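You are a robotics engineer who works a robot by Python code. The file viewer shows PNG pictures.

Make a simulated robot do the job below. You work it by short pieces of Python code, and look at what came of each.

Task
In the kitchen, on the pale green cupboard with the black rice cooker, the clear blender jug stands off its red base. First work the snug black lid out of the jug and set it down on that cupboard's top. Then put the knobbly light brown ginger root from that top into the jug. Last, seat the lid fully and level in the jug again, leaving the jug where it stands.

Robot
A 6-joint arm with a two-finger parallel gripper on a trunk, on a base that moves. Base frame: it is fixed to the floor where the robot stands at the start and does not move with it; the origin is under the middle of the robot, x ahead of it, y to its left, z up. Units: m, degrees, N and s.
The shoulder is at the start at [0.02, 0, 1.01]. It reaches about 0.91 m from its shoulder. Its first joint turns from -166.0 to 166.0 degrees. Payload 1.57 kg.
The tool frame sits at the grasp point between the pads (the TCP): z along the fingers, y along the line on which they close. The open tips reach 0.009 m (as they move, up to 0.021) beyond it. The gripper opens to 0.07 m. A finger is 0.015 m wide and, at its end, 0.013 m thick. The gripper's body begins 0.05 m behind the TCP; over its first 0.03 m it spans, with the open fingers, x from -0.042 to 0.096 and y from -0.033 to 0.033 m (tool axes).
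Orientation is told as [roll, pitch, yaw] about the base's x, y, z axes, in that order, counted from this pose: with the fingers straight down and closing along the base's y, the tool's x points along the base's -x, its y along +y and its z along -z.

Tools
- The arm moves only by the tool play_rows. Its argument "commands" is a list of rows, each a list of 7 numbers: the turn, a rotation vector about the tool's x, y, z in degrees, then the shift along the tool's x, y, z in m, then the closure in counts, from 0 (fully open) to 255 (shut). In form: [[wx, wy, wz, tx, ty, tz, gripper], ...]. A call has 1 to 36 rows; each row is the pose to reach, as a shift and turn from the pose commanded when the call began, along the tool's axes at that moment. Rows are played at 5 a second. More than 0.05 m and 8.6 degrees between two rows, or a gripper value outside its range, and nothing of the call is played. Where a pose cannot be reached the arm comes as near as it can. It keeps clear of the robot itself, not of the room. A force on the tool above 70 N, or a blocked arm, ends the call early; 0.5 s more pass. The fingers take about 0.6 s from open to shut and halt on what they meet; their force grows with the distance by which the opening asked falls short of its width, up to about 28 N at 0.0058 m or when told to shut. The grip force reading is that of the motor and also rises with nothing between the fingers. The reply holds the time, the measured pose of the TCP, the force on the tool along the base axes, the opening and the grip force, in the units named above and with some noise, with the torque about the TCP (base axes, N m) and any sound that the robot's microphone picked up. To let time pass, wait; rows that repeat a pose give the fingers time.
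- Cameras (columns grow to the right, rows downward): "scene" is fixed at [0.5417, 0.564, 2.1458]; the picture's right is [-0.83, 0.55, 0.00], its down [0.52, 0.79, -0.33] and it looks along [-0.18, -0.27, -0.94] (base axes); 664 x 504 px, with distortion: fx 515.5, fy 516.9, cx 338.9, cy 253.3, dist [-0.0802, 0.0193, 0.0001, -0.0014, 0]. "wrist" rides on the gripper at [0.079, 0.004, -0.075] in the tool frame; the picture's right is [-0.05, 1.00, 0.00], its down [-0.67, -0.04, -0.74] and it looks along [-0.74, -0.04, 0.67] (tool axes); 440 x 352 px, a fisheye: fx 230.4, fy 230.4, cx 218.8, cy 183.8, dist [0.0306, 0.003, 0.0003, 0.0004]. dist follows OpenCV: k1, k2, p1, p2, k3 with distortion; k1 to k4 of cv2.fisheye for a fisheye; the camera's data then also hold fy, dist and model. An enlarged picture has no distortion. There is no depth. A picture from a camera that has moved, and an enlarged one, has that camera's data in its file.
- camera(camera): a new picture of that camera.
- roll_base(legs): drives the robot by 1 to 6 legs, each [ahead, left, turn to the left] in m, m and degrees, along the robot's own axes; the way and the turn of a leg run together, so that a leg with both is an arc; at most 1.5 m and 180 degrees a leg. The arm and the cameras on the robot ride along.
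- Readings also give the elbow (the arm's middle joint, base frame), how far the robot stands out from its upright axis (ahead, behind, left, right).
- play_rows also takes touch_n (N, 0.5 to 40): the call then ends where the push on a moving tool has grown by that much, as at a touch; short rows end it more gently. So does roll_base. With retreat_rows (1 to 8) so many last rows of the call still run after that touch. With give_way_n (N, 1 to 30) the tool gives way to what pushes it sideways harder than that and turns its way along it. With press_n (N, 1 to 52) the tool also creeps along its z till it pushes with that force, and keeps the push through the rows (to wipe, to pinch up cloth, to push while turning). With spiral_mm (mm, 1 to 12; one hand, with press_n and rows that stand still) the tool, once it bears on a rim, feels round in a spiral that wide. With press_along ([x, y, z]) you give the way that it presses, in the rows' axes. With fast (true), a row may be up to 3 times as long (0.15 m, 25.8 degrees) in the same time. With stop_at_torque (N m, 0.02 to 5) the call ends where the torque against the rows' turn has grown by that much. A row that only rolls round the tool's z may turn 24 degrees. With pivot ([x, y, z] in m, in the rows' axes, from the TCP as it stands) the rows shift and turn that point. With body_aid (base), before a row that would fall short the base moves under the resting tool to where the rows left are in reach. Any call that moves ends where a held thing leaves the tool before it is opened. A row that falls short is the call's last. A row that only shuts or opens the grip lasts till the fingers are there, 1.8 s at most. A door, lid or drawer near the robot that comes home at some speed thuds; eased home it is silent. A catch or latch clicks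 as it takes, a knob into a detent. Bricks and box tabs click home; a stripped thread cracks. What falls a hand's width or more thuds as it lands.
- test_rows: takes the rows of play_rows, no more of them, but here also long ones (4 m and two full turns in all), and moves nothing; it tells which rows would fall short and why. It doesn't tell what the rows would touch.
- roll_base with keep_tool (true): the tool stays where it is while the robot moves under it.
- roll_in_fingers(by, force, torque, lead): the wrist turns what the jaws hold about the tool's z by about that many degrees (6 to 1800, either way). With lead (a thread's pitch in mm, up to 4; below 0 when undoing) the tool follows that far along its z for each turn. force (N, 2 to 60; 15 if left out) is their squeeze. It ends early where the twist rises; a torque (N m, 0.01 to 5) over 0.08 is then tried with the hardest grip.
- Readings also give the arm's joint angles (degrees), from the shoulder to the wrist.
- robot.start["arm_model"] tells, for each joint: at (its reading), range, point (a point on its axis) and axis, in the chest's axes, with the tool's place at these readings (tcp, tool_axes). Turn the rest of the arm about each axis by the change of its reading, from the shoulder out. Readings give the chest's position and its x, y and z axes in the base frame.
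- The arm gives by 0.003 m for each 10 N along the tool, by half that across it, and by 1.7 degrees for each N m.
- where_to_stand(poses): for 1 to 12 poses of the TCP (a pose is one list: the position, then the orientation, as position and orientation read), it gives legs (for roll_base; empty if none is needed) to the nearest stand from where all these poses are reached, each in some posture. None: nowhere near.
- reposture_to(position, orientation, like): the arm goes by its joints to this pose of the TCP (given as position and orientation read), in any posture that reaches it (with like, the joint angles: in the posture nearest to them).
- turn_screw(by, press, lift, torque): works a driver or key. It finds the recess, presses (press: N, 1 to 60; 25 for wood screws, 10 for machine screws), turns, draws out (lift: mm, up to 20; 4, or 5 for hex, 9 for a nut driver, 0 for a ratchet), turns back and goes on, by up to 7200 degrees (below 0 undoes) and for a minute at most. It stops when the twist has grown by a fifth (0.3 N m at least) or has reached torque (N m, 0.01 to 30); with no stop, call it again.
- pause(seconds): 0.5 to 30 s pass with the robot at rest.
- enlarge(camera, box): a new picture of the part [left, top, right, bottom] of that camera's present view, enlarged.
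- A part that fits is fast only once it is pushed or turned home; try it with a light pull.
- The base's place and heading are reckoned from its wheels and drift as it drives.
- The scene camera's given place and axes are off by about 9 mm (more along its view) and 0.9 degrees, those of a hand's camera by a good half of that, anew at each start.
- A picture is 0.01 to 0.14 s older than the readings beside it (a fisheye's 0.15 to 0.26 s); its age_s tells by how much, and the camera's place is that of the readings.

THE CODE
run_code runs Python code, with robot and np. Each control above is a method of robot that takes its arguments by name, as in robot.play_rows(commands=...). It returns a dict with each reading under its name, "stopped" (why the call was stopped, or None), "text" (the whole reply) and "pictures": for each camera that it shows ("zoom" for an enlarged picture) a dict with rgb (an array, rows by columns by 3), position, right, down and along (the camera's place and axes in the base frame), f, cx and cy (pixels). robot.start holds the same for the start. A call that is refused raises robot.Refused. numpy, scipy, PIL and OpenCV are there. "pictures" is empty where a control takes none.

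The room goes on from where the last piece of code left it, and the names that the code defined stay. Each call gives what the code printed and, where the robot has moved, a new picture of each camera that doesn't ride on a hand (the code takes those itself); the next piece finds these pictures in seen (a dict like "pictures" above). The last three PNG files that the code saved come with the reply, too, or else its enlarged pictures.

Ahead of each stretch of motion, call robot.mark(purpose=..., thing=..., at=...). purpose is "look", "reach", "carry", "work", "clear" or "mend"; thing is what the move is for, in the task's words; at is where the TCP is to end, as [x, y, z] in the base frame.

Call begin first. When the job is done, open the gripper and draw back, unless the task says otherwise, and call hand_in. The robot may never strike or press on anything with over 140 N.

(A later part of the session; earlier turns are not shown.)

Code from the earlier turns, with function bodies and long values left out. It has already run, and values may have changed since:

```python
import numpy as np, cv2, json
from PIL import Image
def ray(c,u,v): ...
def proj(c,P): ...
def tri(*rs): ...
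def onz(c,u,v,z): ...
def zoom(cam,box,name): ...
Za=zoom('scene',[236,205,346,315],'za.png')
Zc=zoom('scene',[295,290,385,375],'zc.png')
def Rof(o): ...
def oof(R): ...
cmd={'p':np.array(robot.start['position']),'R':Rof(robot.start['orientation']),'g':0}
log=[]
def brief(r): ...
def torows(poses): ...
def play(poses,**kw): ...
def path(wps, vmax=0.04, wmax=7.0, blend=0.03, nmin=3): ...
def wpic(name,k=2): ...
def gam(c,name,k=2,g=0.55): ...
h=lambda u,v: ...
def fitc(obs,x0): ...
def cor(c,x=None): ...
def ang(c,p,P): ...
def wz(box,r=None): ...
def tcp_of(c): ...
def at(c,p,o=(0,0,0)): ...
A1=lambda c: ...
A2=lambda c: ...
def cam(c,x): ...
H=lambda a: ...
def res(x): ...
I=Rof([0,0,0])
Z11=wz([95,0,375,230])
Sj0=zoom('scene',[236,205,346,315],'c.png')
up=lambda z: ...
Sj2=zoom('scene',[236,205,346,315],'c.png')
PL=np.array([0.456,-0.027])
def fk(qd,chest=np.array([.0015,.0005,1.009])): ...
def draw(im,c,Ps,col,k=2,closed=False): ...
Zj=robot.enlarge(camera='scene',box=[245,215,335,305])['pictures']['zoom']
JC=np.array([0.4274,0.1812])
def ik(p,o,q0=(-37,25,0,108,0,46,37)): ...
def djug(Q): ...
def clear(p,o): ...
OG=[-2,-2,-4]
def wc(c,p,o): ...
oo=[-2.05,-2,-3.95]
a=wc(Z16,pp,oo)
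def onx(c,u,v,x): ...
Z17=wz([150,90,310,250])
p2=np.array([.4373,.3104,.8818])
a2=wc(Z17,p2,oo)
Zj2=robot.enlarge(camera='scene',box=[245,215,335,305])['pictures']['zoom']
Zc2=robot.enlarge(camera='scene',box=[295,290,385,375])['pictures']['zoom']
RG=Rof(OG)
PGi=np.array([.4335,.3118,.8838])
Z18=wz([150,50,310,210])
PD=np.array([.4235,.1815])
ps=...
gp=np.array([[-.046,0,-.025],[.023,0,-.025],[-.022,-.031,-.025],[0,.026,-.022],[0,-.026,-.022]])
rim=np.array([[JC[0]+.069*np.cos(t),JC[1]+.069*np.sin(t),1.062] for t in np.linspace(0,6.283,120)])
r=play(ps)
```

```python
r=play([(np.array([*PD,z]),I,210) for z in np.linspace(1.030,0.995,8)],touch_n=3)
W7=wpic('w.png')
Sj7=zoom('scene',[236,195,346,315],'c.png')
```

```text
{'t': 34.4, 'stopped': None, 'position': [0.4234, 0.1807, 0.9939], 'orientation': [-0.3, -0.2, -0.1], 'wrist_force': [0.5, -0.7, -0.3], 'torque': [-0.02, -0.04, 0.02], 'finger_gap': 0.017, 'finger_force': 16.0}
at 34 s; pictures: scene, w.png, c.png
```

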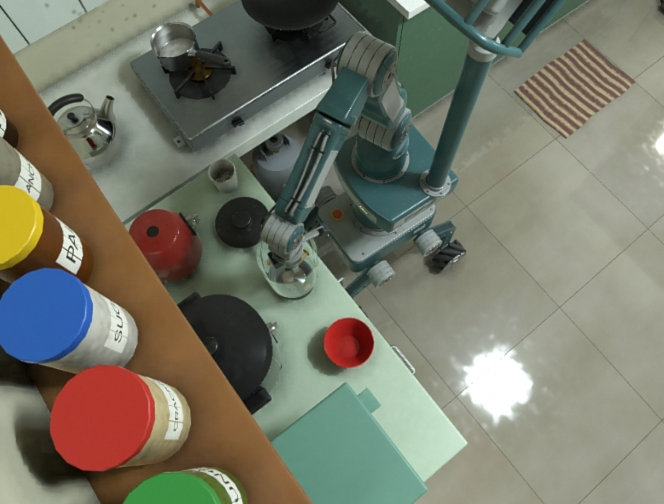

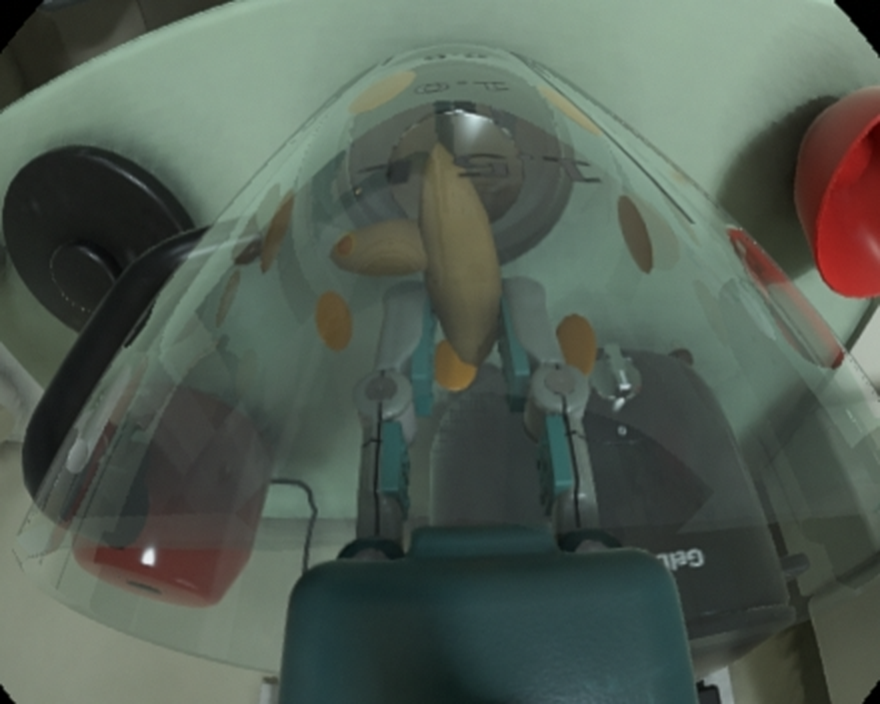

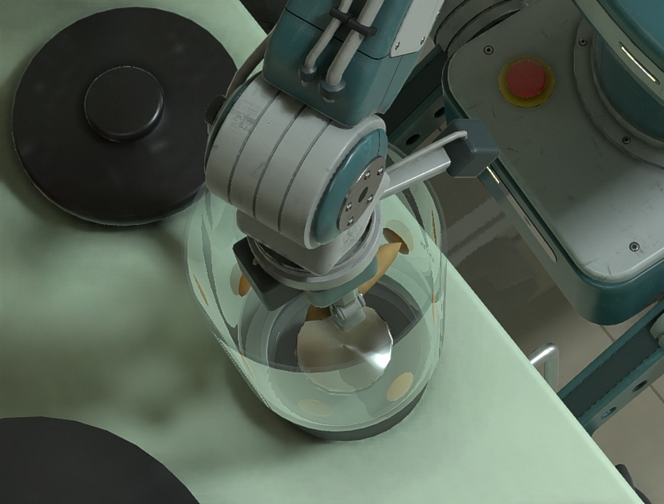

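```python
robot.mark(purpose='clear',thing='ginger root',at=[PD[0],PD[1],0.995])
p0=cmd['p'].copy()
r=play([(p0,I,180),(p0,I,155),(p0,I,135)])
print(r['text'])
W8=wpic('w.png')
Sj8=zoom('scene',[236,195,346,315],'c.png')
```

```text
{'t': 35.5, 'stopped': None, 'position': [0.4233, 0.1809, 0.994], 'orientation': [0.0, -0.3, -0.1], 'wrist_force': [-0.3, 0.1, -0.7], 'torque': [-0.02, 0.01, 0.0], 'finger_gap': 0.0328, 'finger_force': 0.0}
t: 35.5
position: [0.4233, 0.1809, 0.994]
orientation: [0.0, -0.3, -0.1]
wrist_force: [-0.3, 0.1, -0.7]
mean force: [0.18, 0.12, 0.12]
torque: [-0.02, 0.01, 0.0]
finger_gap: 0.0328
finger_force: 0.0
joint angles: [-24.3, 13.3, 0.0, 110.4, -0.1, 56.0, 24.4]
elbow: [0.1294, 0.0498, 1.3542]
joints allow a turn about the tool's z of: [140.0, -190.0]
robot x, y, heading: [-0.0002, 0.0, 0.1]
stands out: [0.478, 0.326, 0.285, 0.285]
chest position: [0.0007, 0.0016, 1.0093]
chest axes: [[1.0, 0.0, -0.001], [0.0, 1.0, -0.0013], [0.001, 0.0013, 1.0]]
at 36 s; pictures: scene, w.png, c.png
```

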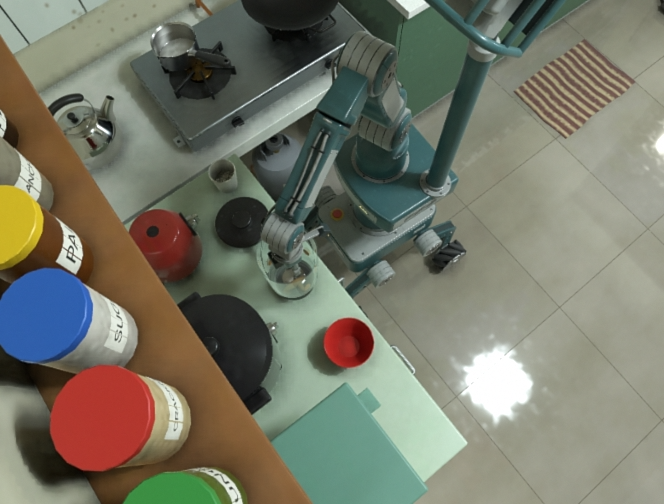

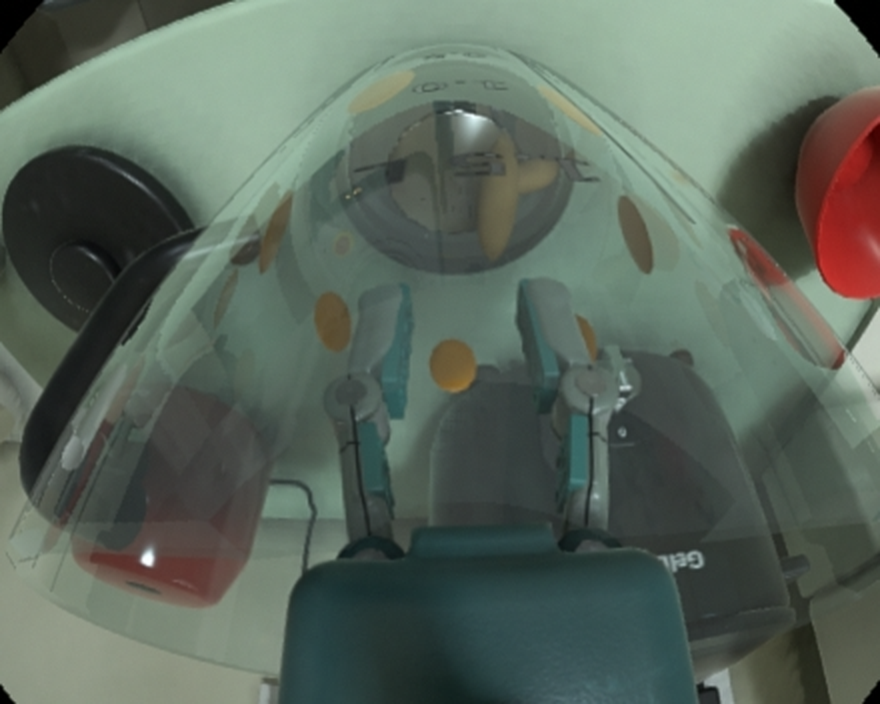

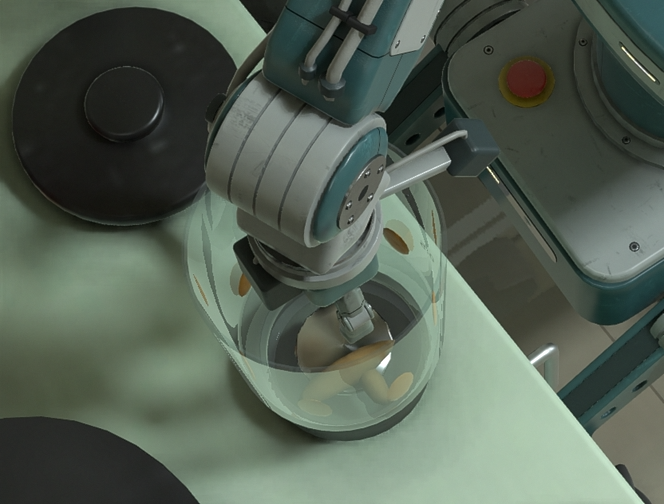

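```python
robot.mark(purpose='reach',thing='black lid',at=[PL[0],PL[1],0.901])
ps=path([([*PD,1.13],[0,0,0],135),([*PL,1.125],[0,0,0],20),([*PL,0.903],[0,0,0],20)],vmax=0.036,blend=0.035)
ps.insert(-1,((ps[-2][0]*.25+ps[-1][0]*.75),I,20))
print(len(ps),robot.test_rows(commands=torows(ps))['text'])
r=play(ps)
Z19=wz([150,110,310,270]);gam(Z19,'a.png')
Zj3=robot.enlarge(camera='scene',box=[245,215,335,305])['pictures']['zoom'];gam(Zj3,'b.png',2,1)
```

```text
20 every row is in reach
{'t': 39.8, 'stopped': None, 'position': [0.4558, -0.0261, 0.9024], 'orientation': [0.0, -0.1, 0.0], 'wrist_force': [-0.6, 0.0, 0.8], 'torque': [0.0, -0.02, 0.03], 'finger_gap': 0.0633, 'finger_force': 0.0}
at 40 s; pictures: scene, a.png, b.png
```

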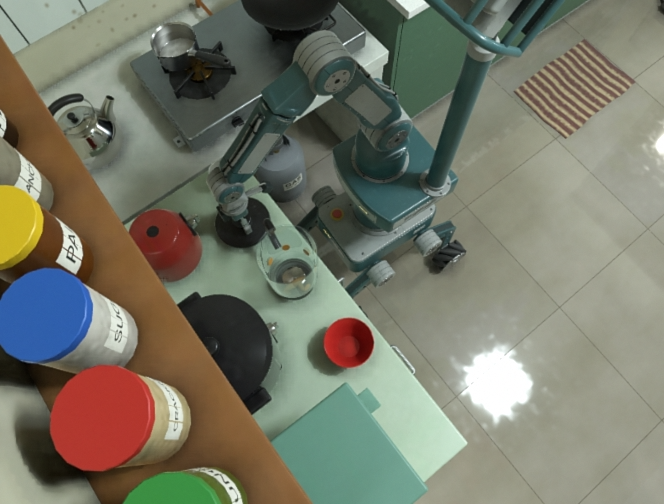

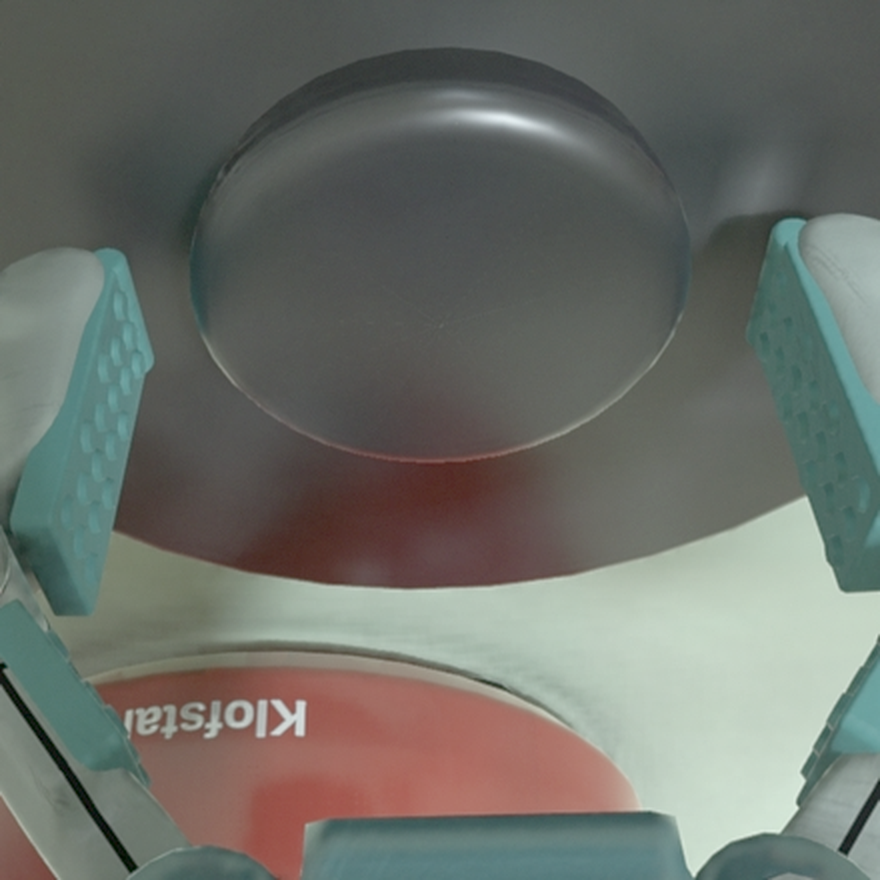

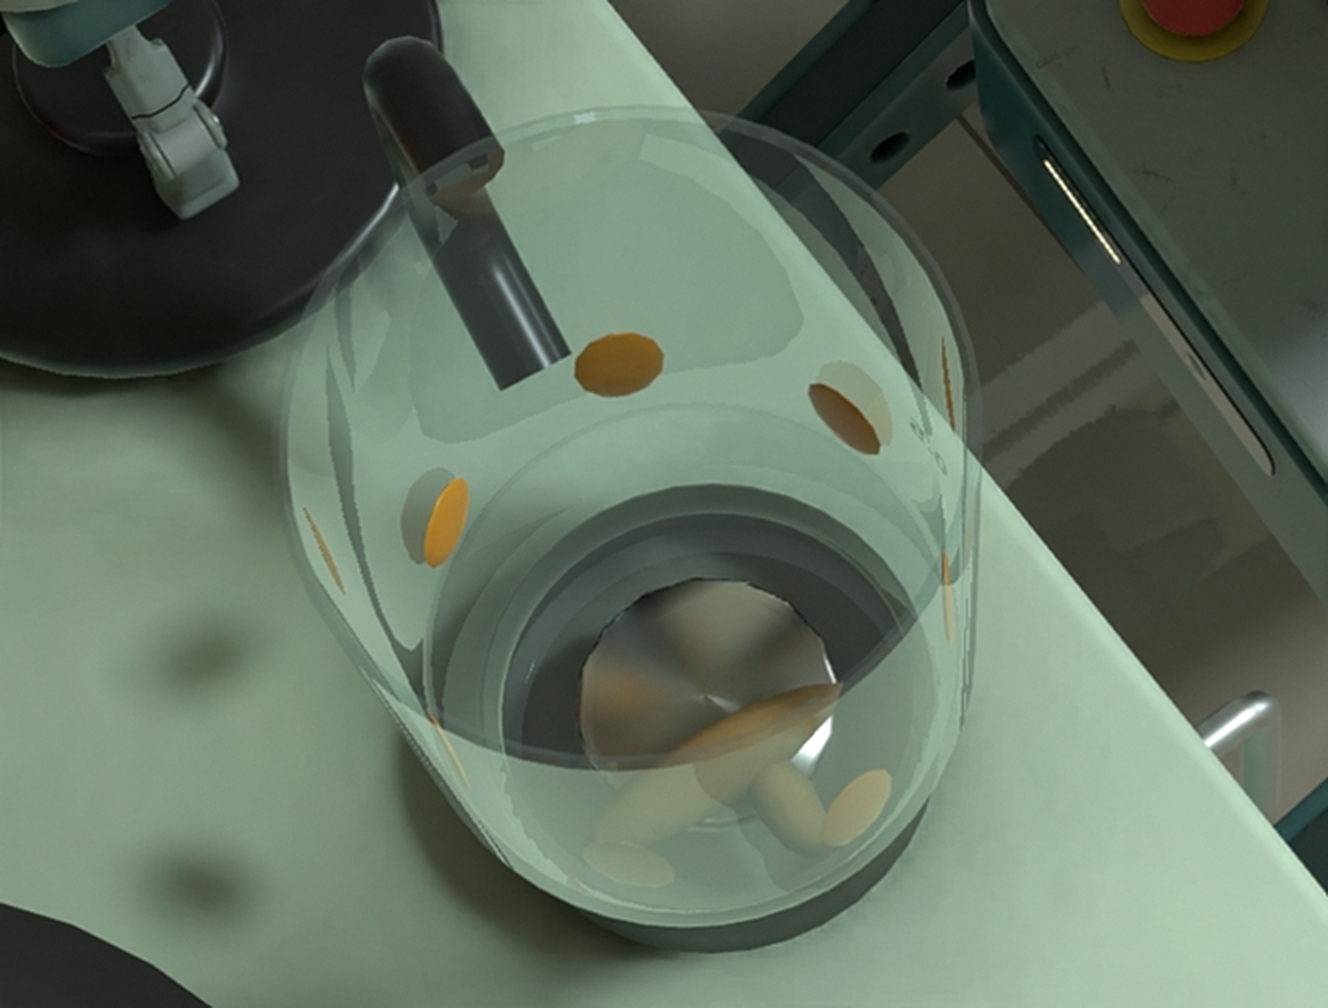

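```python
P2=np.array([.4565,-.0279,.9003])
r=play([(P2,I,50),(P2,I,100),(P2,I,160),(P2,I,255),(P2,I,255)])
Z20=wz([150,110,310,270]);gam(Z20,'a.png')
Z21=wz([95,0,375,230]);gam(Z21,'b.png')
```

```text
{'t': 41.2, 'stopped': None, 'position': [0.4584, -0.029, 0.9005], 'orientation': [0.1, -0.1, 0.0], 'wrist_force': [0.4, -1.3, 5.0], 'torque': [0.0, -0.02, -0.02], 'finger_gap': 0.0517, 'finger_force': 27.4}
at 41 s; pictures: scene, a.png, b.png
```

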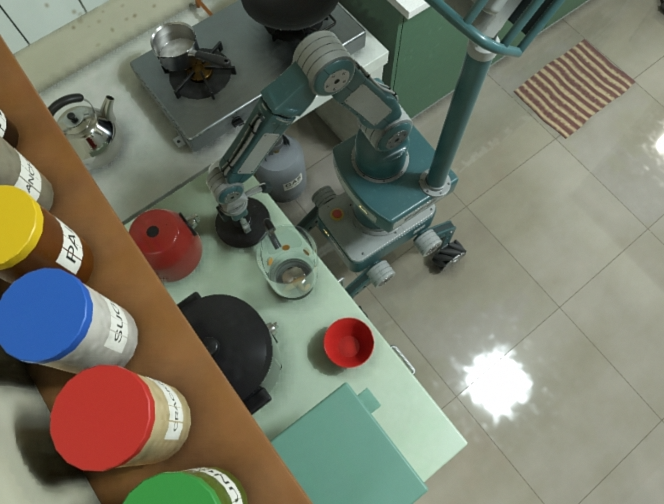

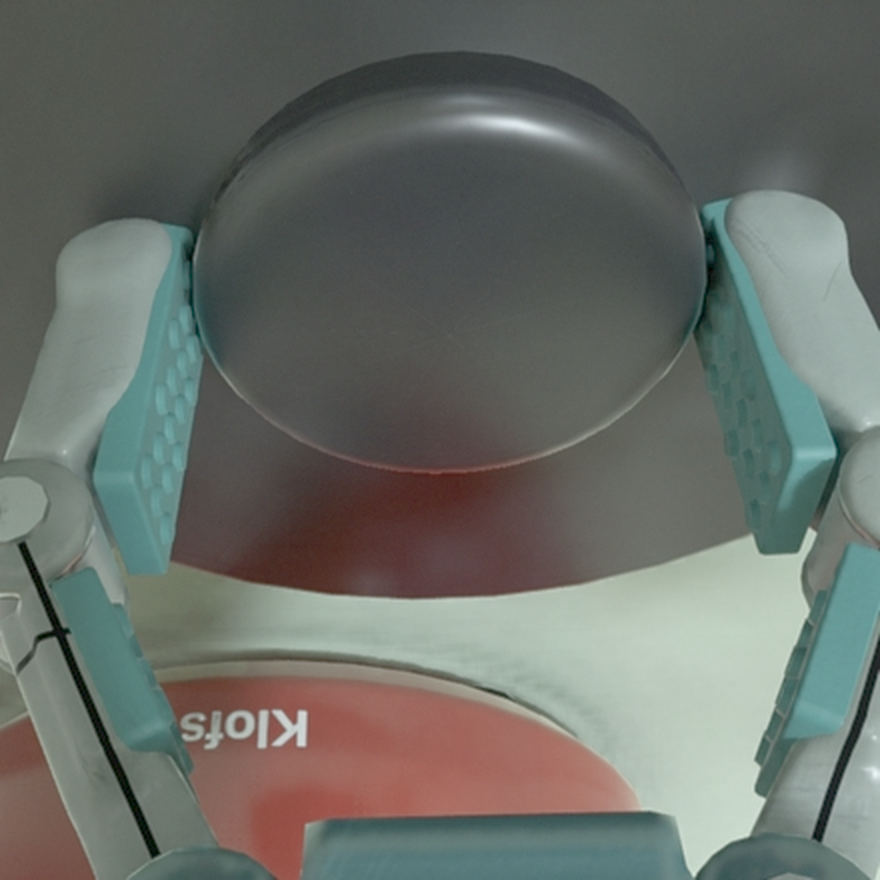

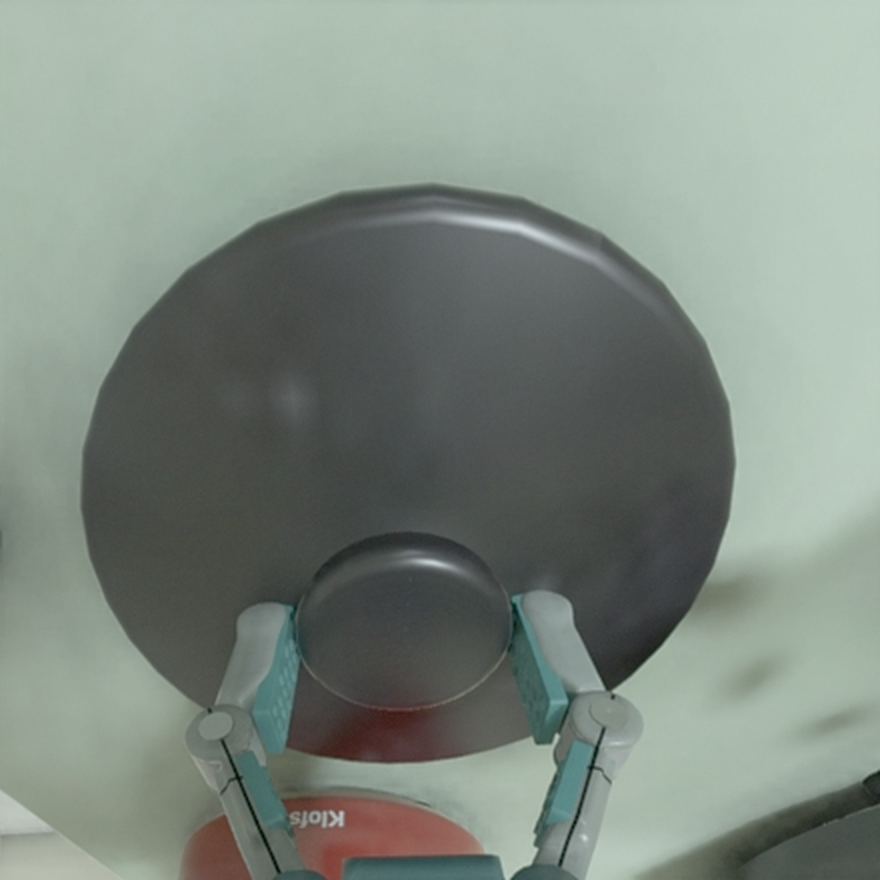

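```python
PS=np.array([.429,.1821])
robot.mark(purpose='carry',thing='black lid',at=[PS[0],PS[1],1.092])
ps=path([([P2[0],P2[1],1.15],[0,0,0],255),([*PS,1.15],[0,0,0],255),([*PS,1.125],[0,0,0],255)],vmax=0.035,blend=0.03)
print(len(ps),robot.test_rows(commands=torows(ps))['text'])
r=play(ps)
Z22=wz([95,0,375,230]);gam(Z22,'b.png')
Sj9=zoom('scene',[236,205,346,315],'c.png')
d=np.stack([Sj2['rgb'][...,1],Sj9['rgb'][...,1],Sj9['rgb'][...,1]],2)
Image.fromarray(d).resize((1328,1008),Image.LANCZOS).save('d.png')
```

```text
17 every row is in reach
{'t': 45.1, 'stopped': None, 'position': [0.4284, 0.1824, 1.1251], 'orientation': [0.1, 0.0, 0.0], 'wrist_force': [0.3, 0.5, -1.2], 'torque': [-0.03, -0.01, 0.02], 'finger_gap': 0.0517, 'finger_force': 27.5}
at 45 s; pictures: scene, b.png, c.png, d.png
```

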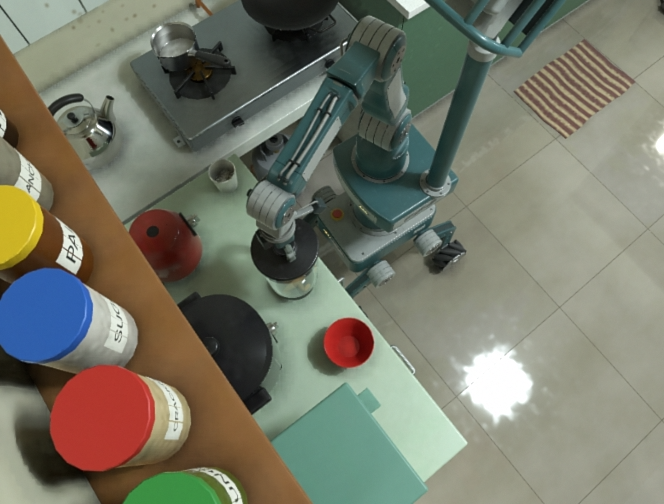

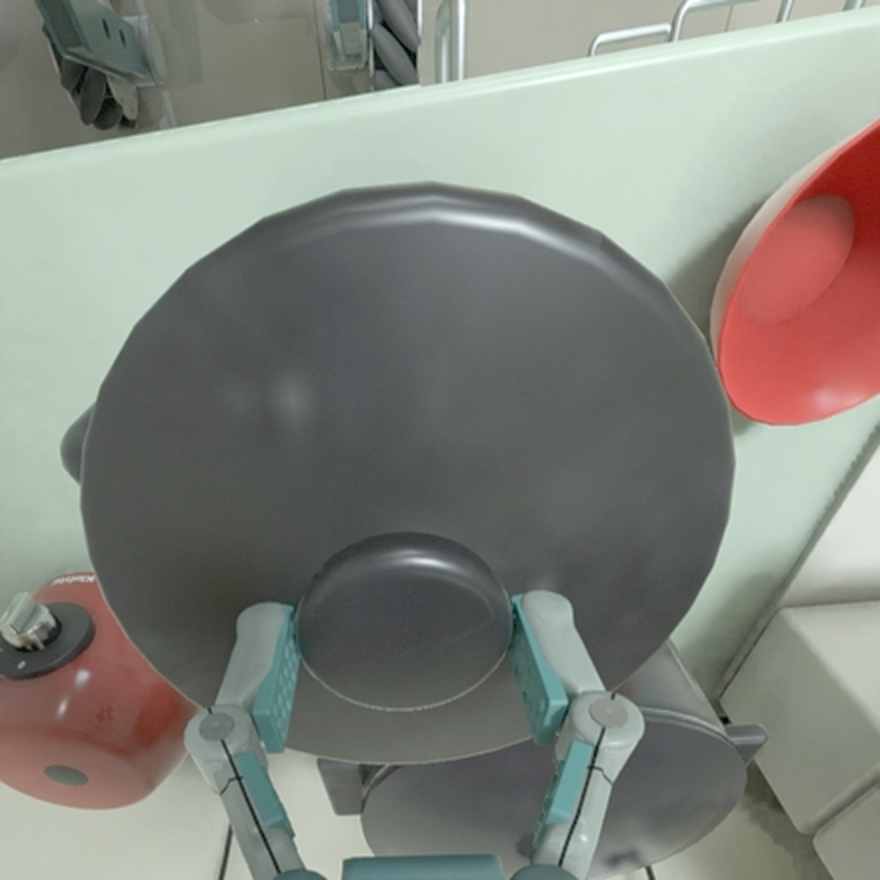

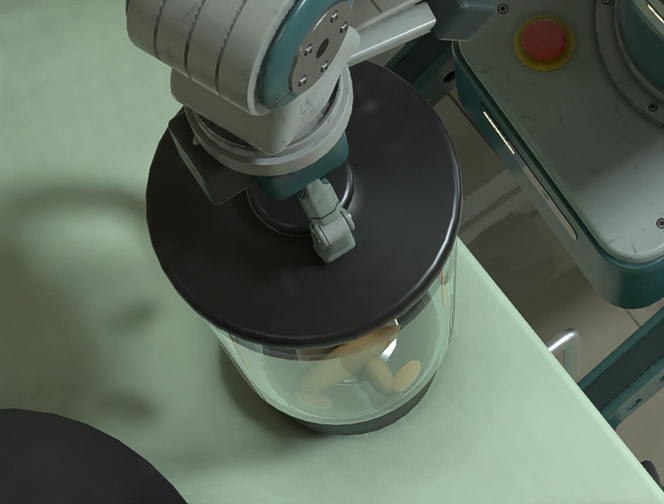

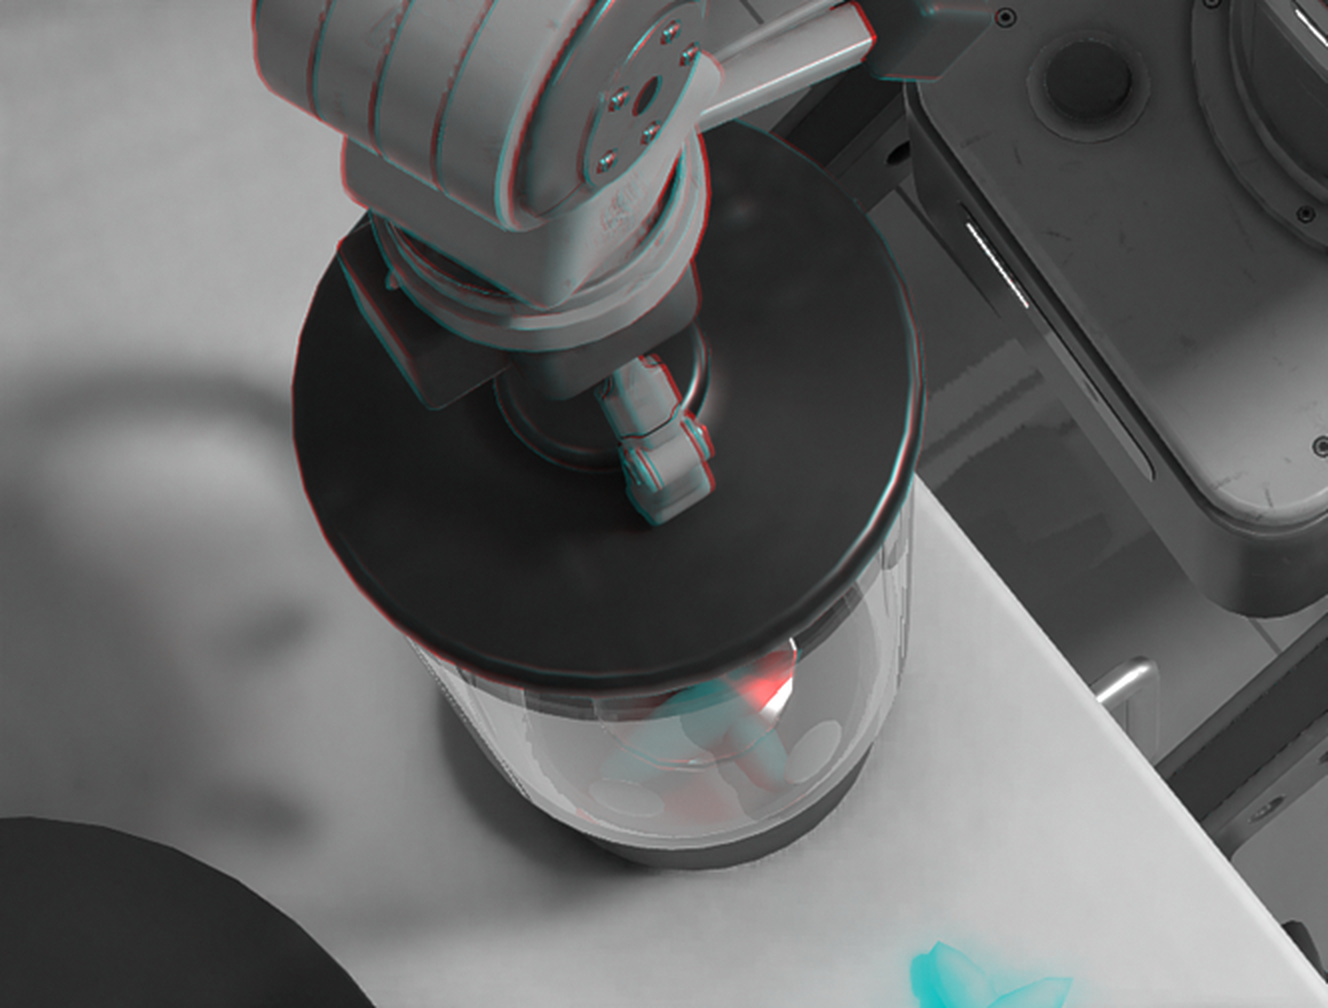

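```python
PS=np.array([.4285,.1821])
robot.mark(purpose='work',thing='black lid',at=[PS[0],PS[1],1.092])
r=play([(np.array([*PS,z]),I,255) for z in (1.120,1.115,1.110,1.106,1.102,1.099,1.096,1.0935,1.091,1.089,1.089)],touch_n=12)
print(r['text'])
Z23=wz([95,0,375,230]);gam(Z23,'b.png')
def cmp(A,B,name):
    d=np.stack([A['rgb'][...,1],B['rgb'][...,1],B['rgb'][...,1]],2)
    Image.fromarray(d).resize((d.shape[1]*2,d.shape[0]*2),Image.LANCZOS).save(name)
Sj10=robot.enlarge(camera='scene',box=[236,205,346,315])['pictures']['zoom'];cmp(Sj0,Sj10,'d.png')
```

```text
{'t': 47.9, 'stopped': "stopped in row 11: the force on the tool changed by as much as was asked; the commanded pose now lies on the row's line, as far along as the tool got", 'position': [0.4289, 0.183, 1.0947], 'orientation': [0.1, -0.1, 0.0], 'wrist_force': [0.2, -0.5, -0.7], 'torque': [0.01, -0.02, -0.01], 'finger_gap': 0.0517, 'finger_force': 27.7}
t: 47.9
position: [0.4289, 0.183, 1.0947]
orientation: [0.1, -0.1, 0.0]
wrist_force: [0.2, -0.5, -0.7]
torque: [0.01, -0.02, -0.01]
finger_gap: 0.0517
finger_force: 27.7
joint angles: [-23.9, 8.9, 0.0, 99.2, 0.0, 71.7, 24.0]
elbow: [0.1034, 0.0369, 1.3625]
joints allow a turn about the tool's z of: [140.0, -190.0]
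robot x, y, heading: [-0.0003, 0.0, 0.1]
stands out: [0.48, 0.326, 0.285, 0.285]
chest position: [0.0008, 0.0003, 1.0085]
chest axes: [[1.0, 0.0, -0.001], [0.0, 1.0, -0.0013], [0.001, 0.0013, 1.0]]
stopped in row 11: the force on the tool changed by as much as was asked; the commanded pose now lies on the row's line, as far along as the tool got
at 48 s; pictures: scene, b.png, d.png
```

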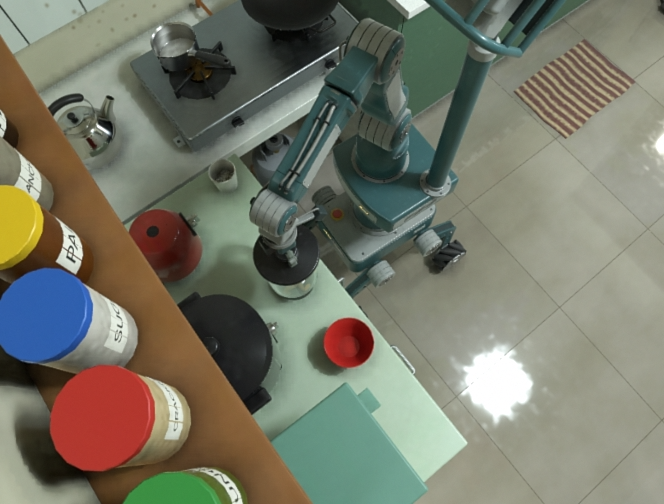

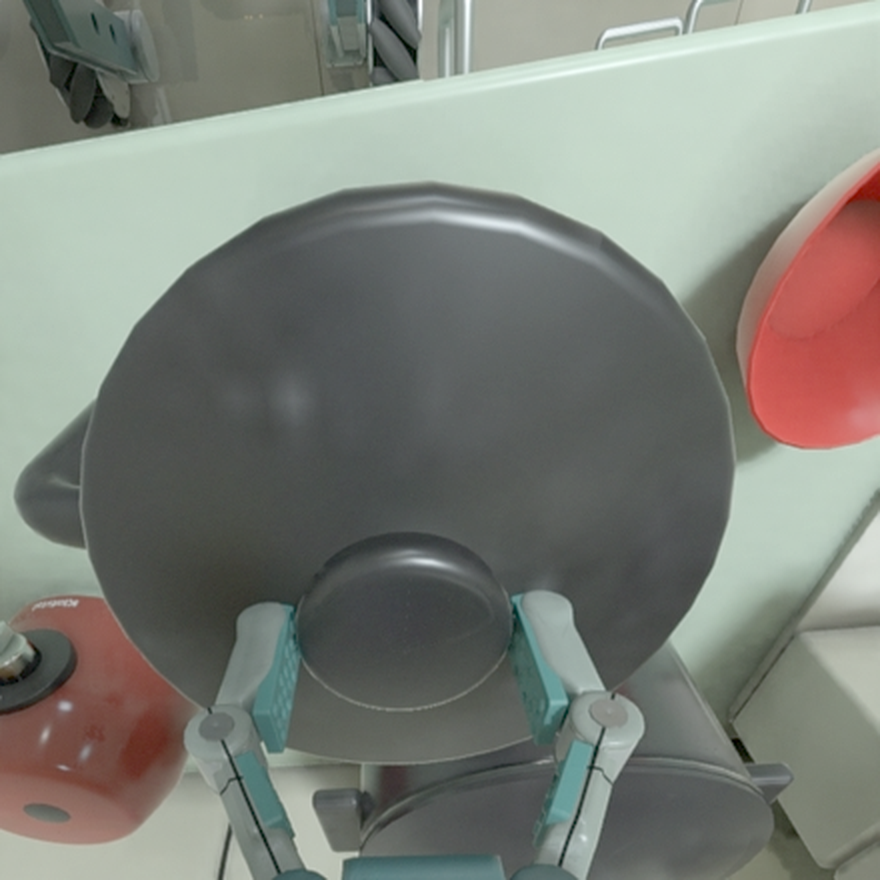

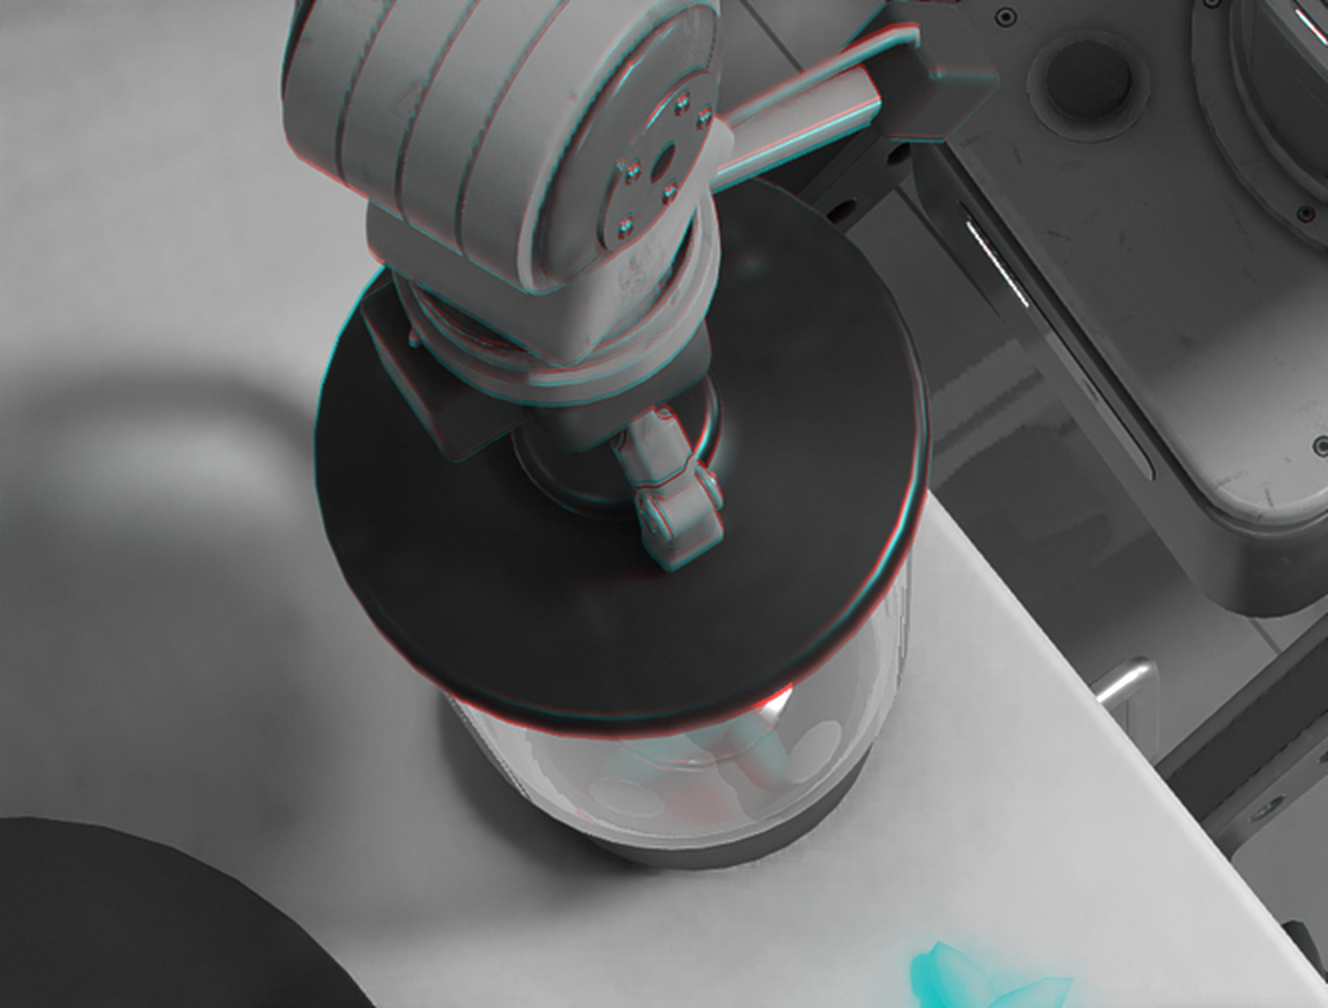

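```python
robot.mark(purpose='work',thing='black lid',at=[PS[0],PS[1]-.0007,1.092])
r=robot.play_rows(commands=[[0,0,0,0,-.0007,0,255]]*5,press_n=25);log.append(r)
print(r['text'])
print(fk(r['joint angles'])[0],fk([-23.9, 8.9, 0.0, 99.4, 0.0, 71.8, 23.8])[0])
Z24=wz([95,0,375,230]);cmp(Z11,Z24,'b.png')
Sj11=robot.enlarge(camera='scene',box=[236,205,346,315])['pictures']['zoom'];cmp(Za,Sj11,'d.png')
```

```text
t: 49.2
position: [0.4288, 0.1827, 1.0945]
orientation: [0.1, -0.4, 0.0]
wrist_force: [0.1, 0.6, 26.2]
mean force: [0.39, 1.06, 21.78]
torque: [-0.05, 0.1, 0.03]
finger_gap: 0.0517
finger_force: 27.6
joint angles: [-24.0, 8.9, 0.0, 99.4, -0.1, 71.3, 24.0]
elbow: [0.1034, 0.0369, 1.3625]
joints allow a turn about the tool's z of: [140.0, -190.0]
robot x, y, heading: [-0.0002, 0.0, 0.1]
stands out: [0.479, 0.326, 0.285, 0.285]
chest position: [0.0001, 0.0002, 1.0093]
chest axes: [[1.0, 0.0, 0.0], [0.0, 1.0, -0.001], [0.0, 0.001, 1.0]]
[0.4292 0.1813 1.095 ] [0.4278 0.1802 1.095 ]
at 49 s; pictures: scene, b.png, d.png
```

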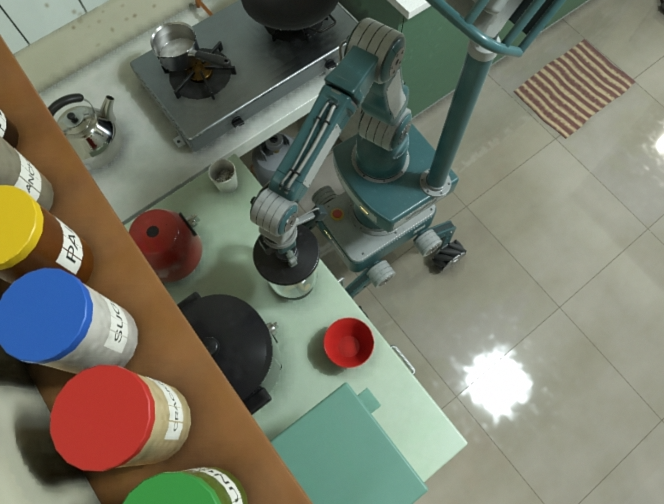

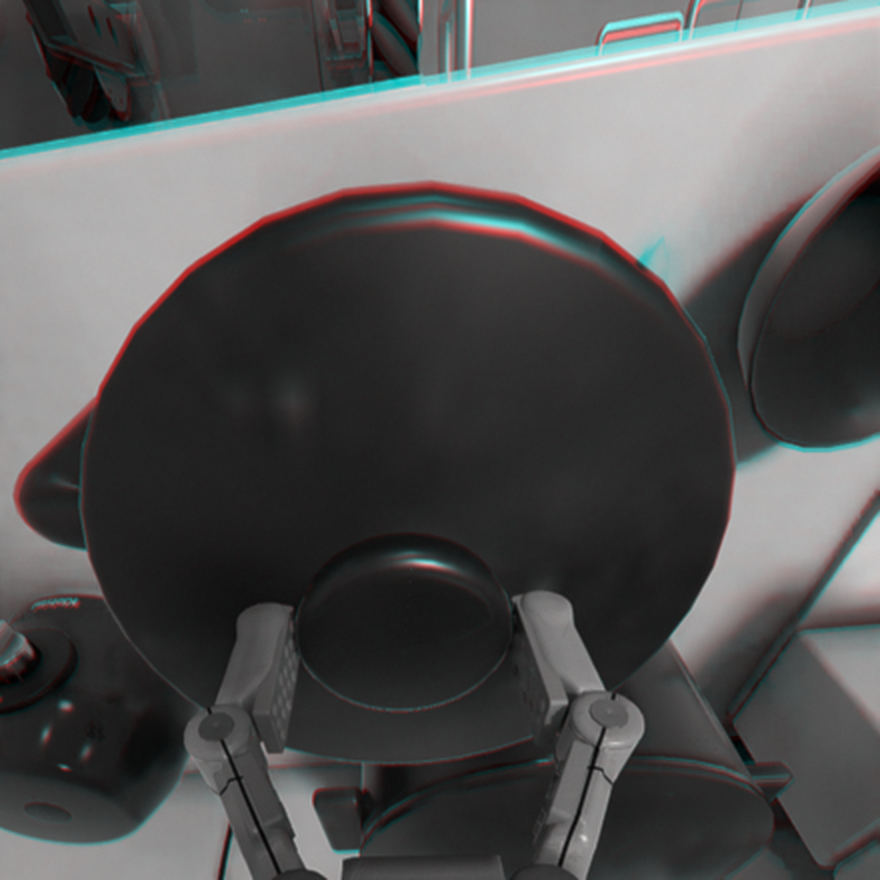

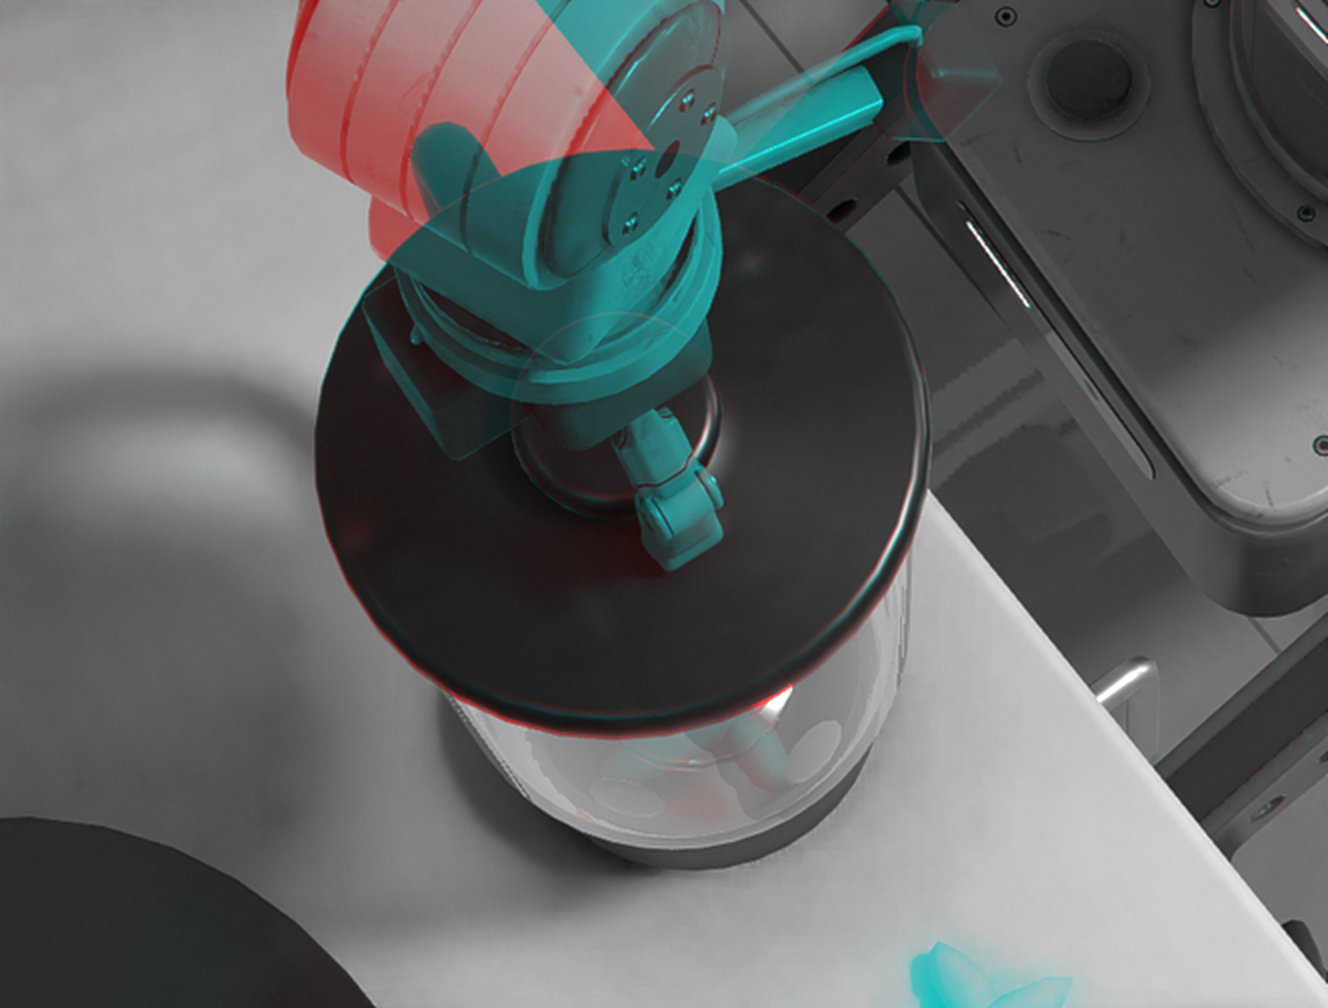

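```python
robot.mark(purpose='work',thing='black lid',at=[PS[0],PS[1]-.0007,1.094])
def rel(dz,n=3,g=255,pre=()):
    r=robot.play_rows(commands=[[0,0,0,0,0,-float(z),g] for z in pre]+[[0,0,0,0,0,-float(dz),g]]*n);log.append(r)
    print(r['position'],r['wrist_force'],r.get('mean force'),r['joint angles'],r['stopped'],[l for l in r['text'].split('\n') if 'sound' in l or 'heard' in l]);return r
r=rel(.0075,4,pre=(.003,.006))
Z25=wz([60,60,160,160]);gam(Z25,'a.png')
```

```text
[0.4288, 0.1827, 1.0945] [-0.1, 2.0, 7.3] [0.2, 1.11, 7.95] [-23.9, 8.8, 0.0, 99.4, 0.0, 71.5, 23.9] None []
at 51 s; pictures: scene, a.png
```

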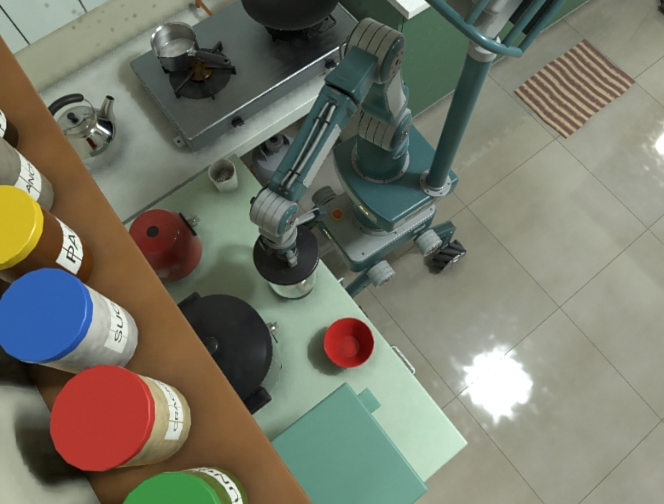

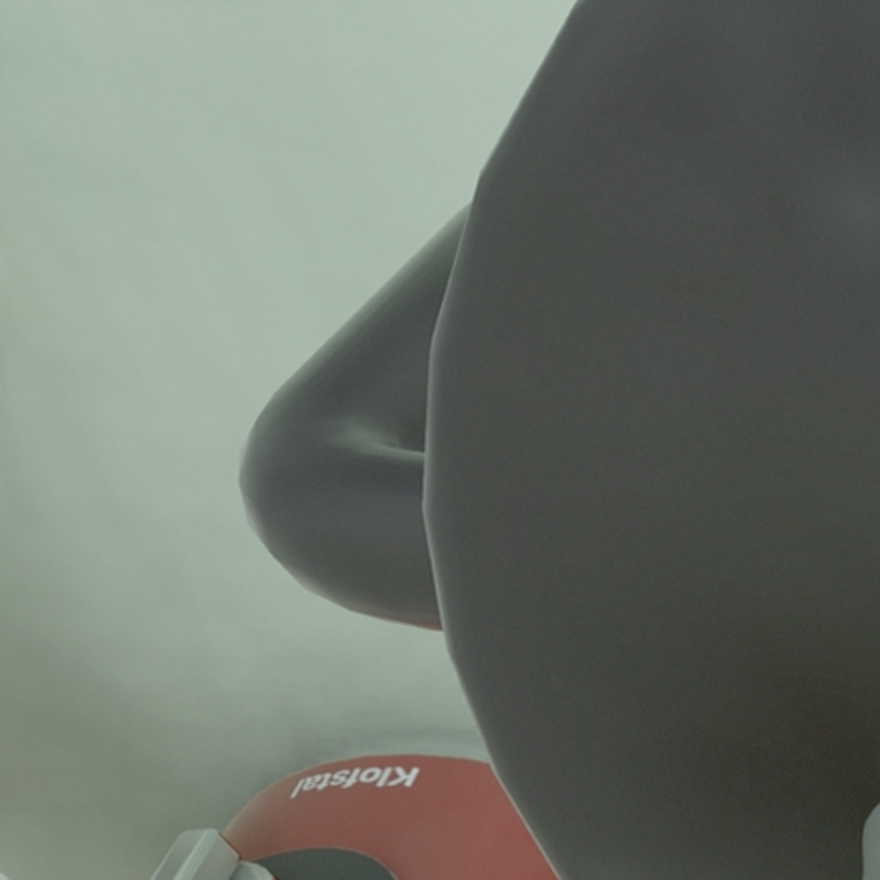

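```python
r=rel(.0040,5,pre=(.0025,.0037))
Z26=wz([60,60,160,160]);cmp(Z25,Z26,'a.png')
```

```text
[0.4276, 0.181, 1.0939] [0.1, -0.7, -1.4] [-0.17, 0.01, -0.5] [-23.8, 8.8, 0.0, 99.3, 0.0, 71.7, 23.9] None []
at 52 s; pictures: scene, a.png
```

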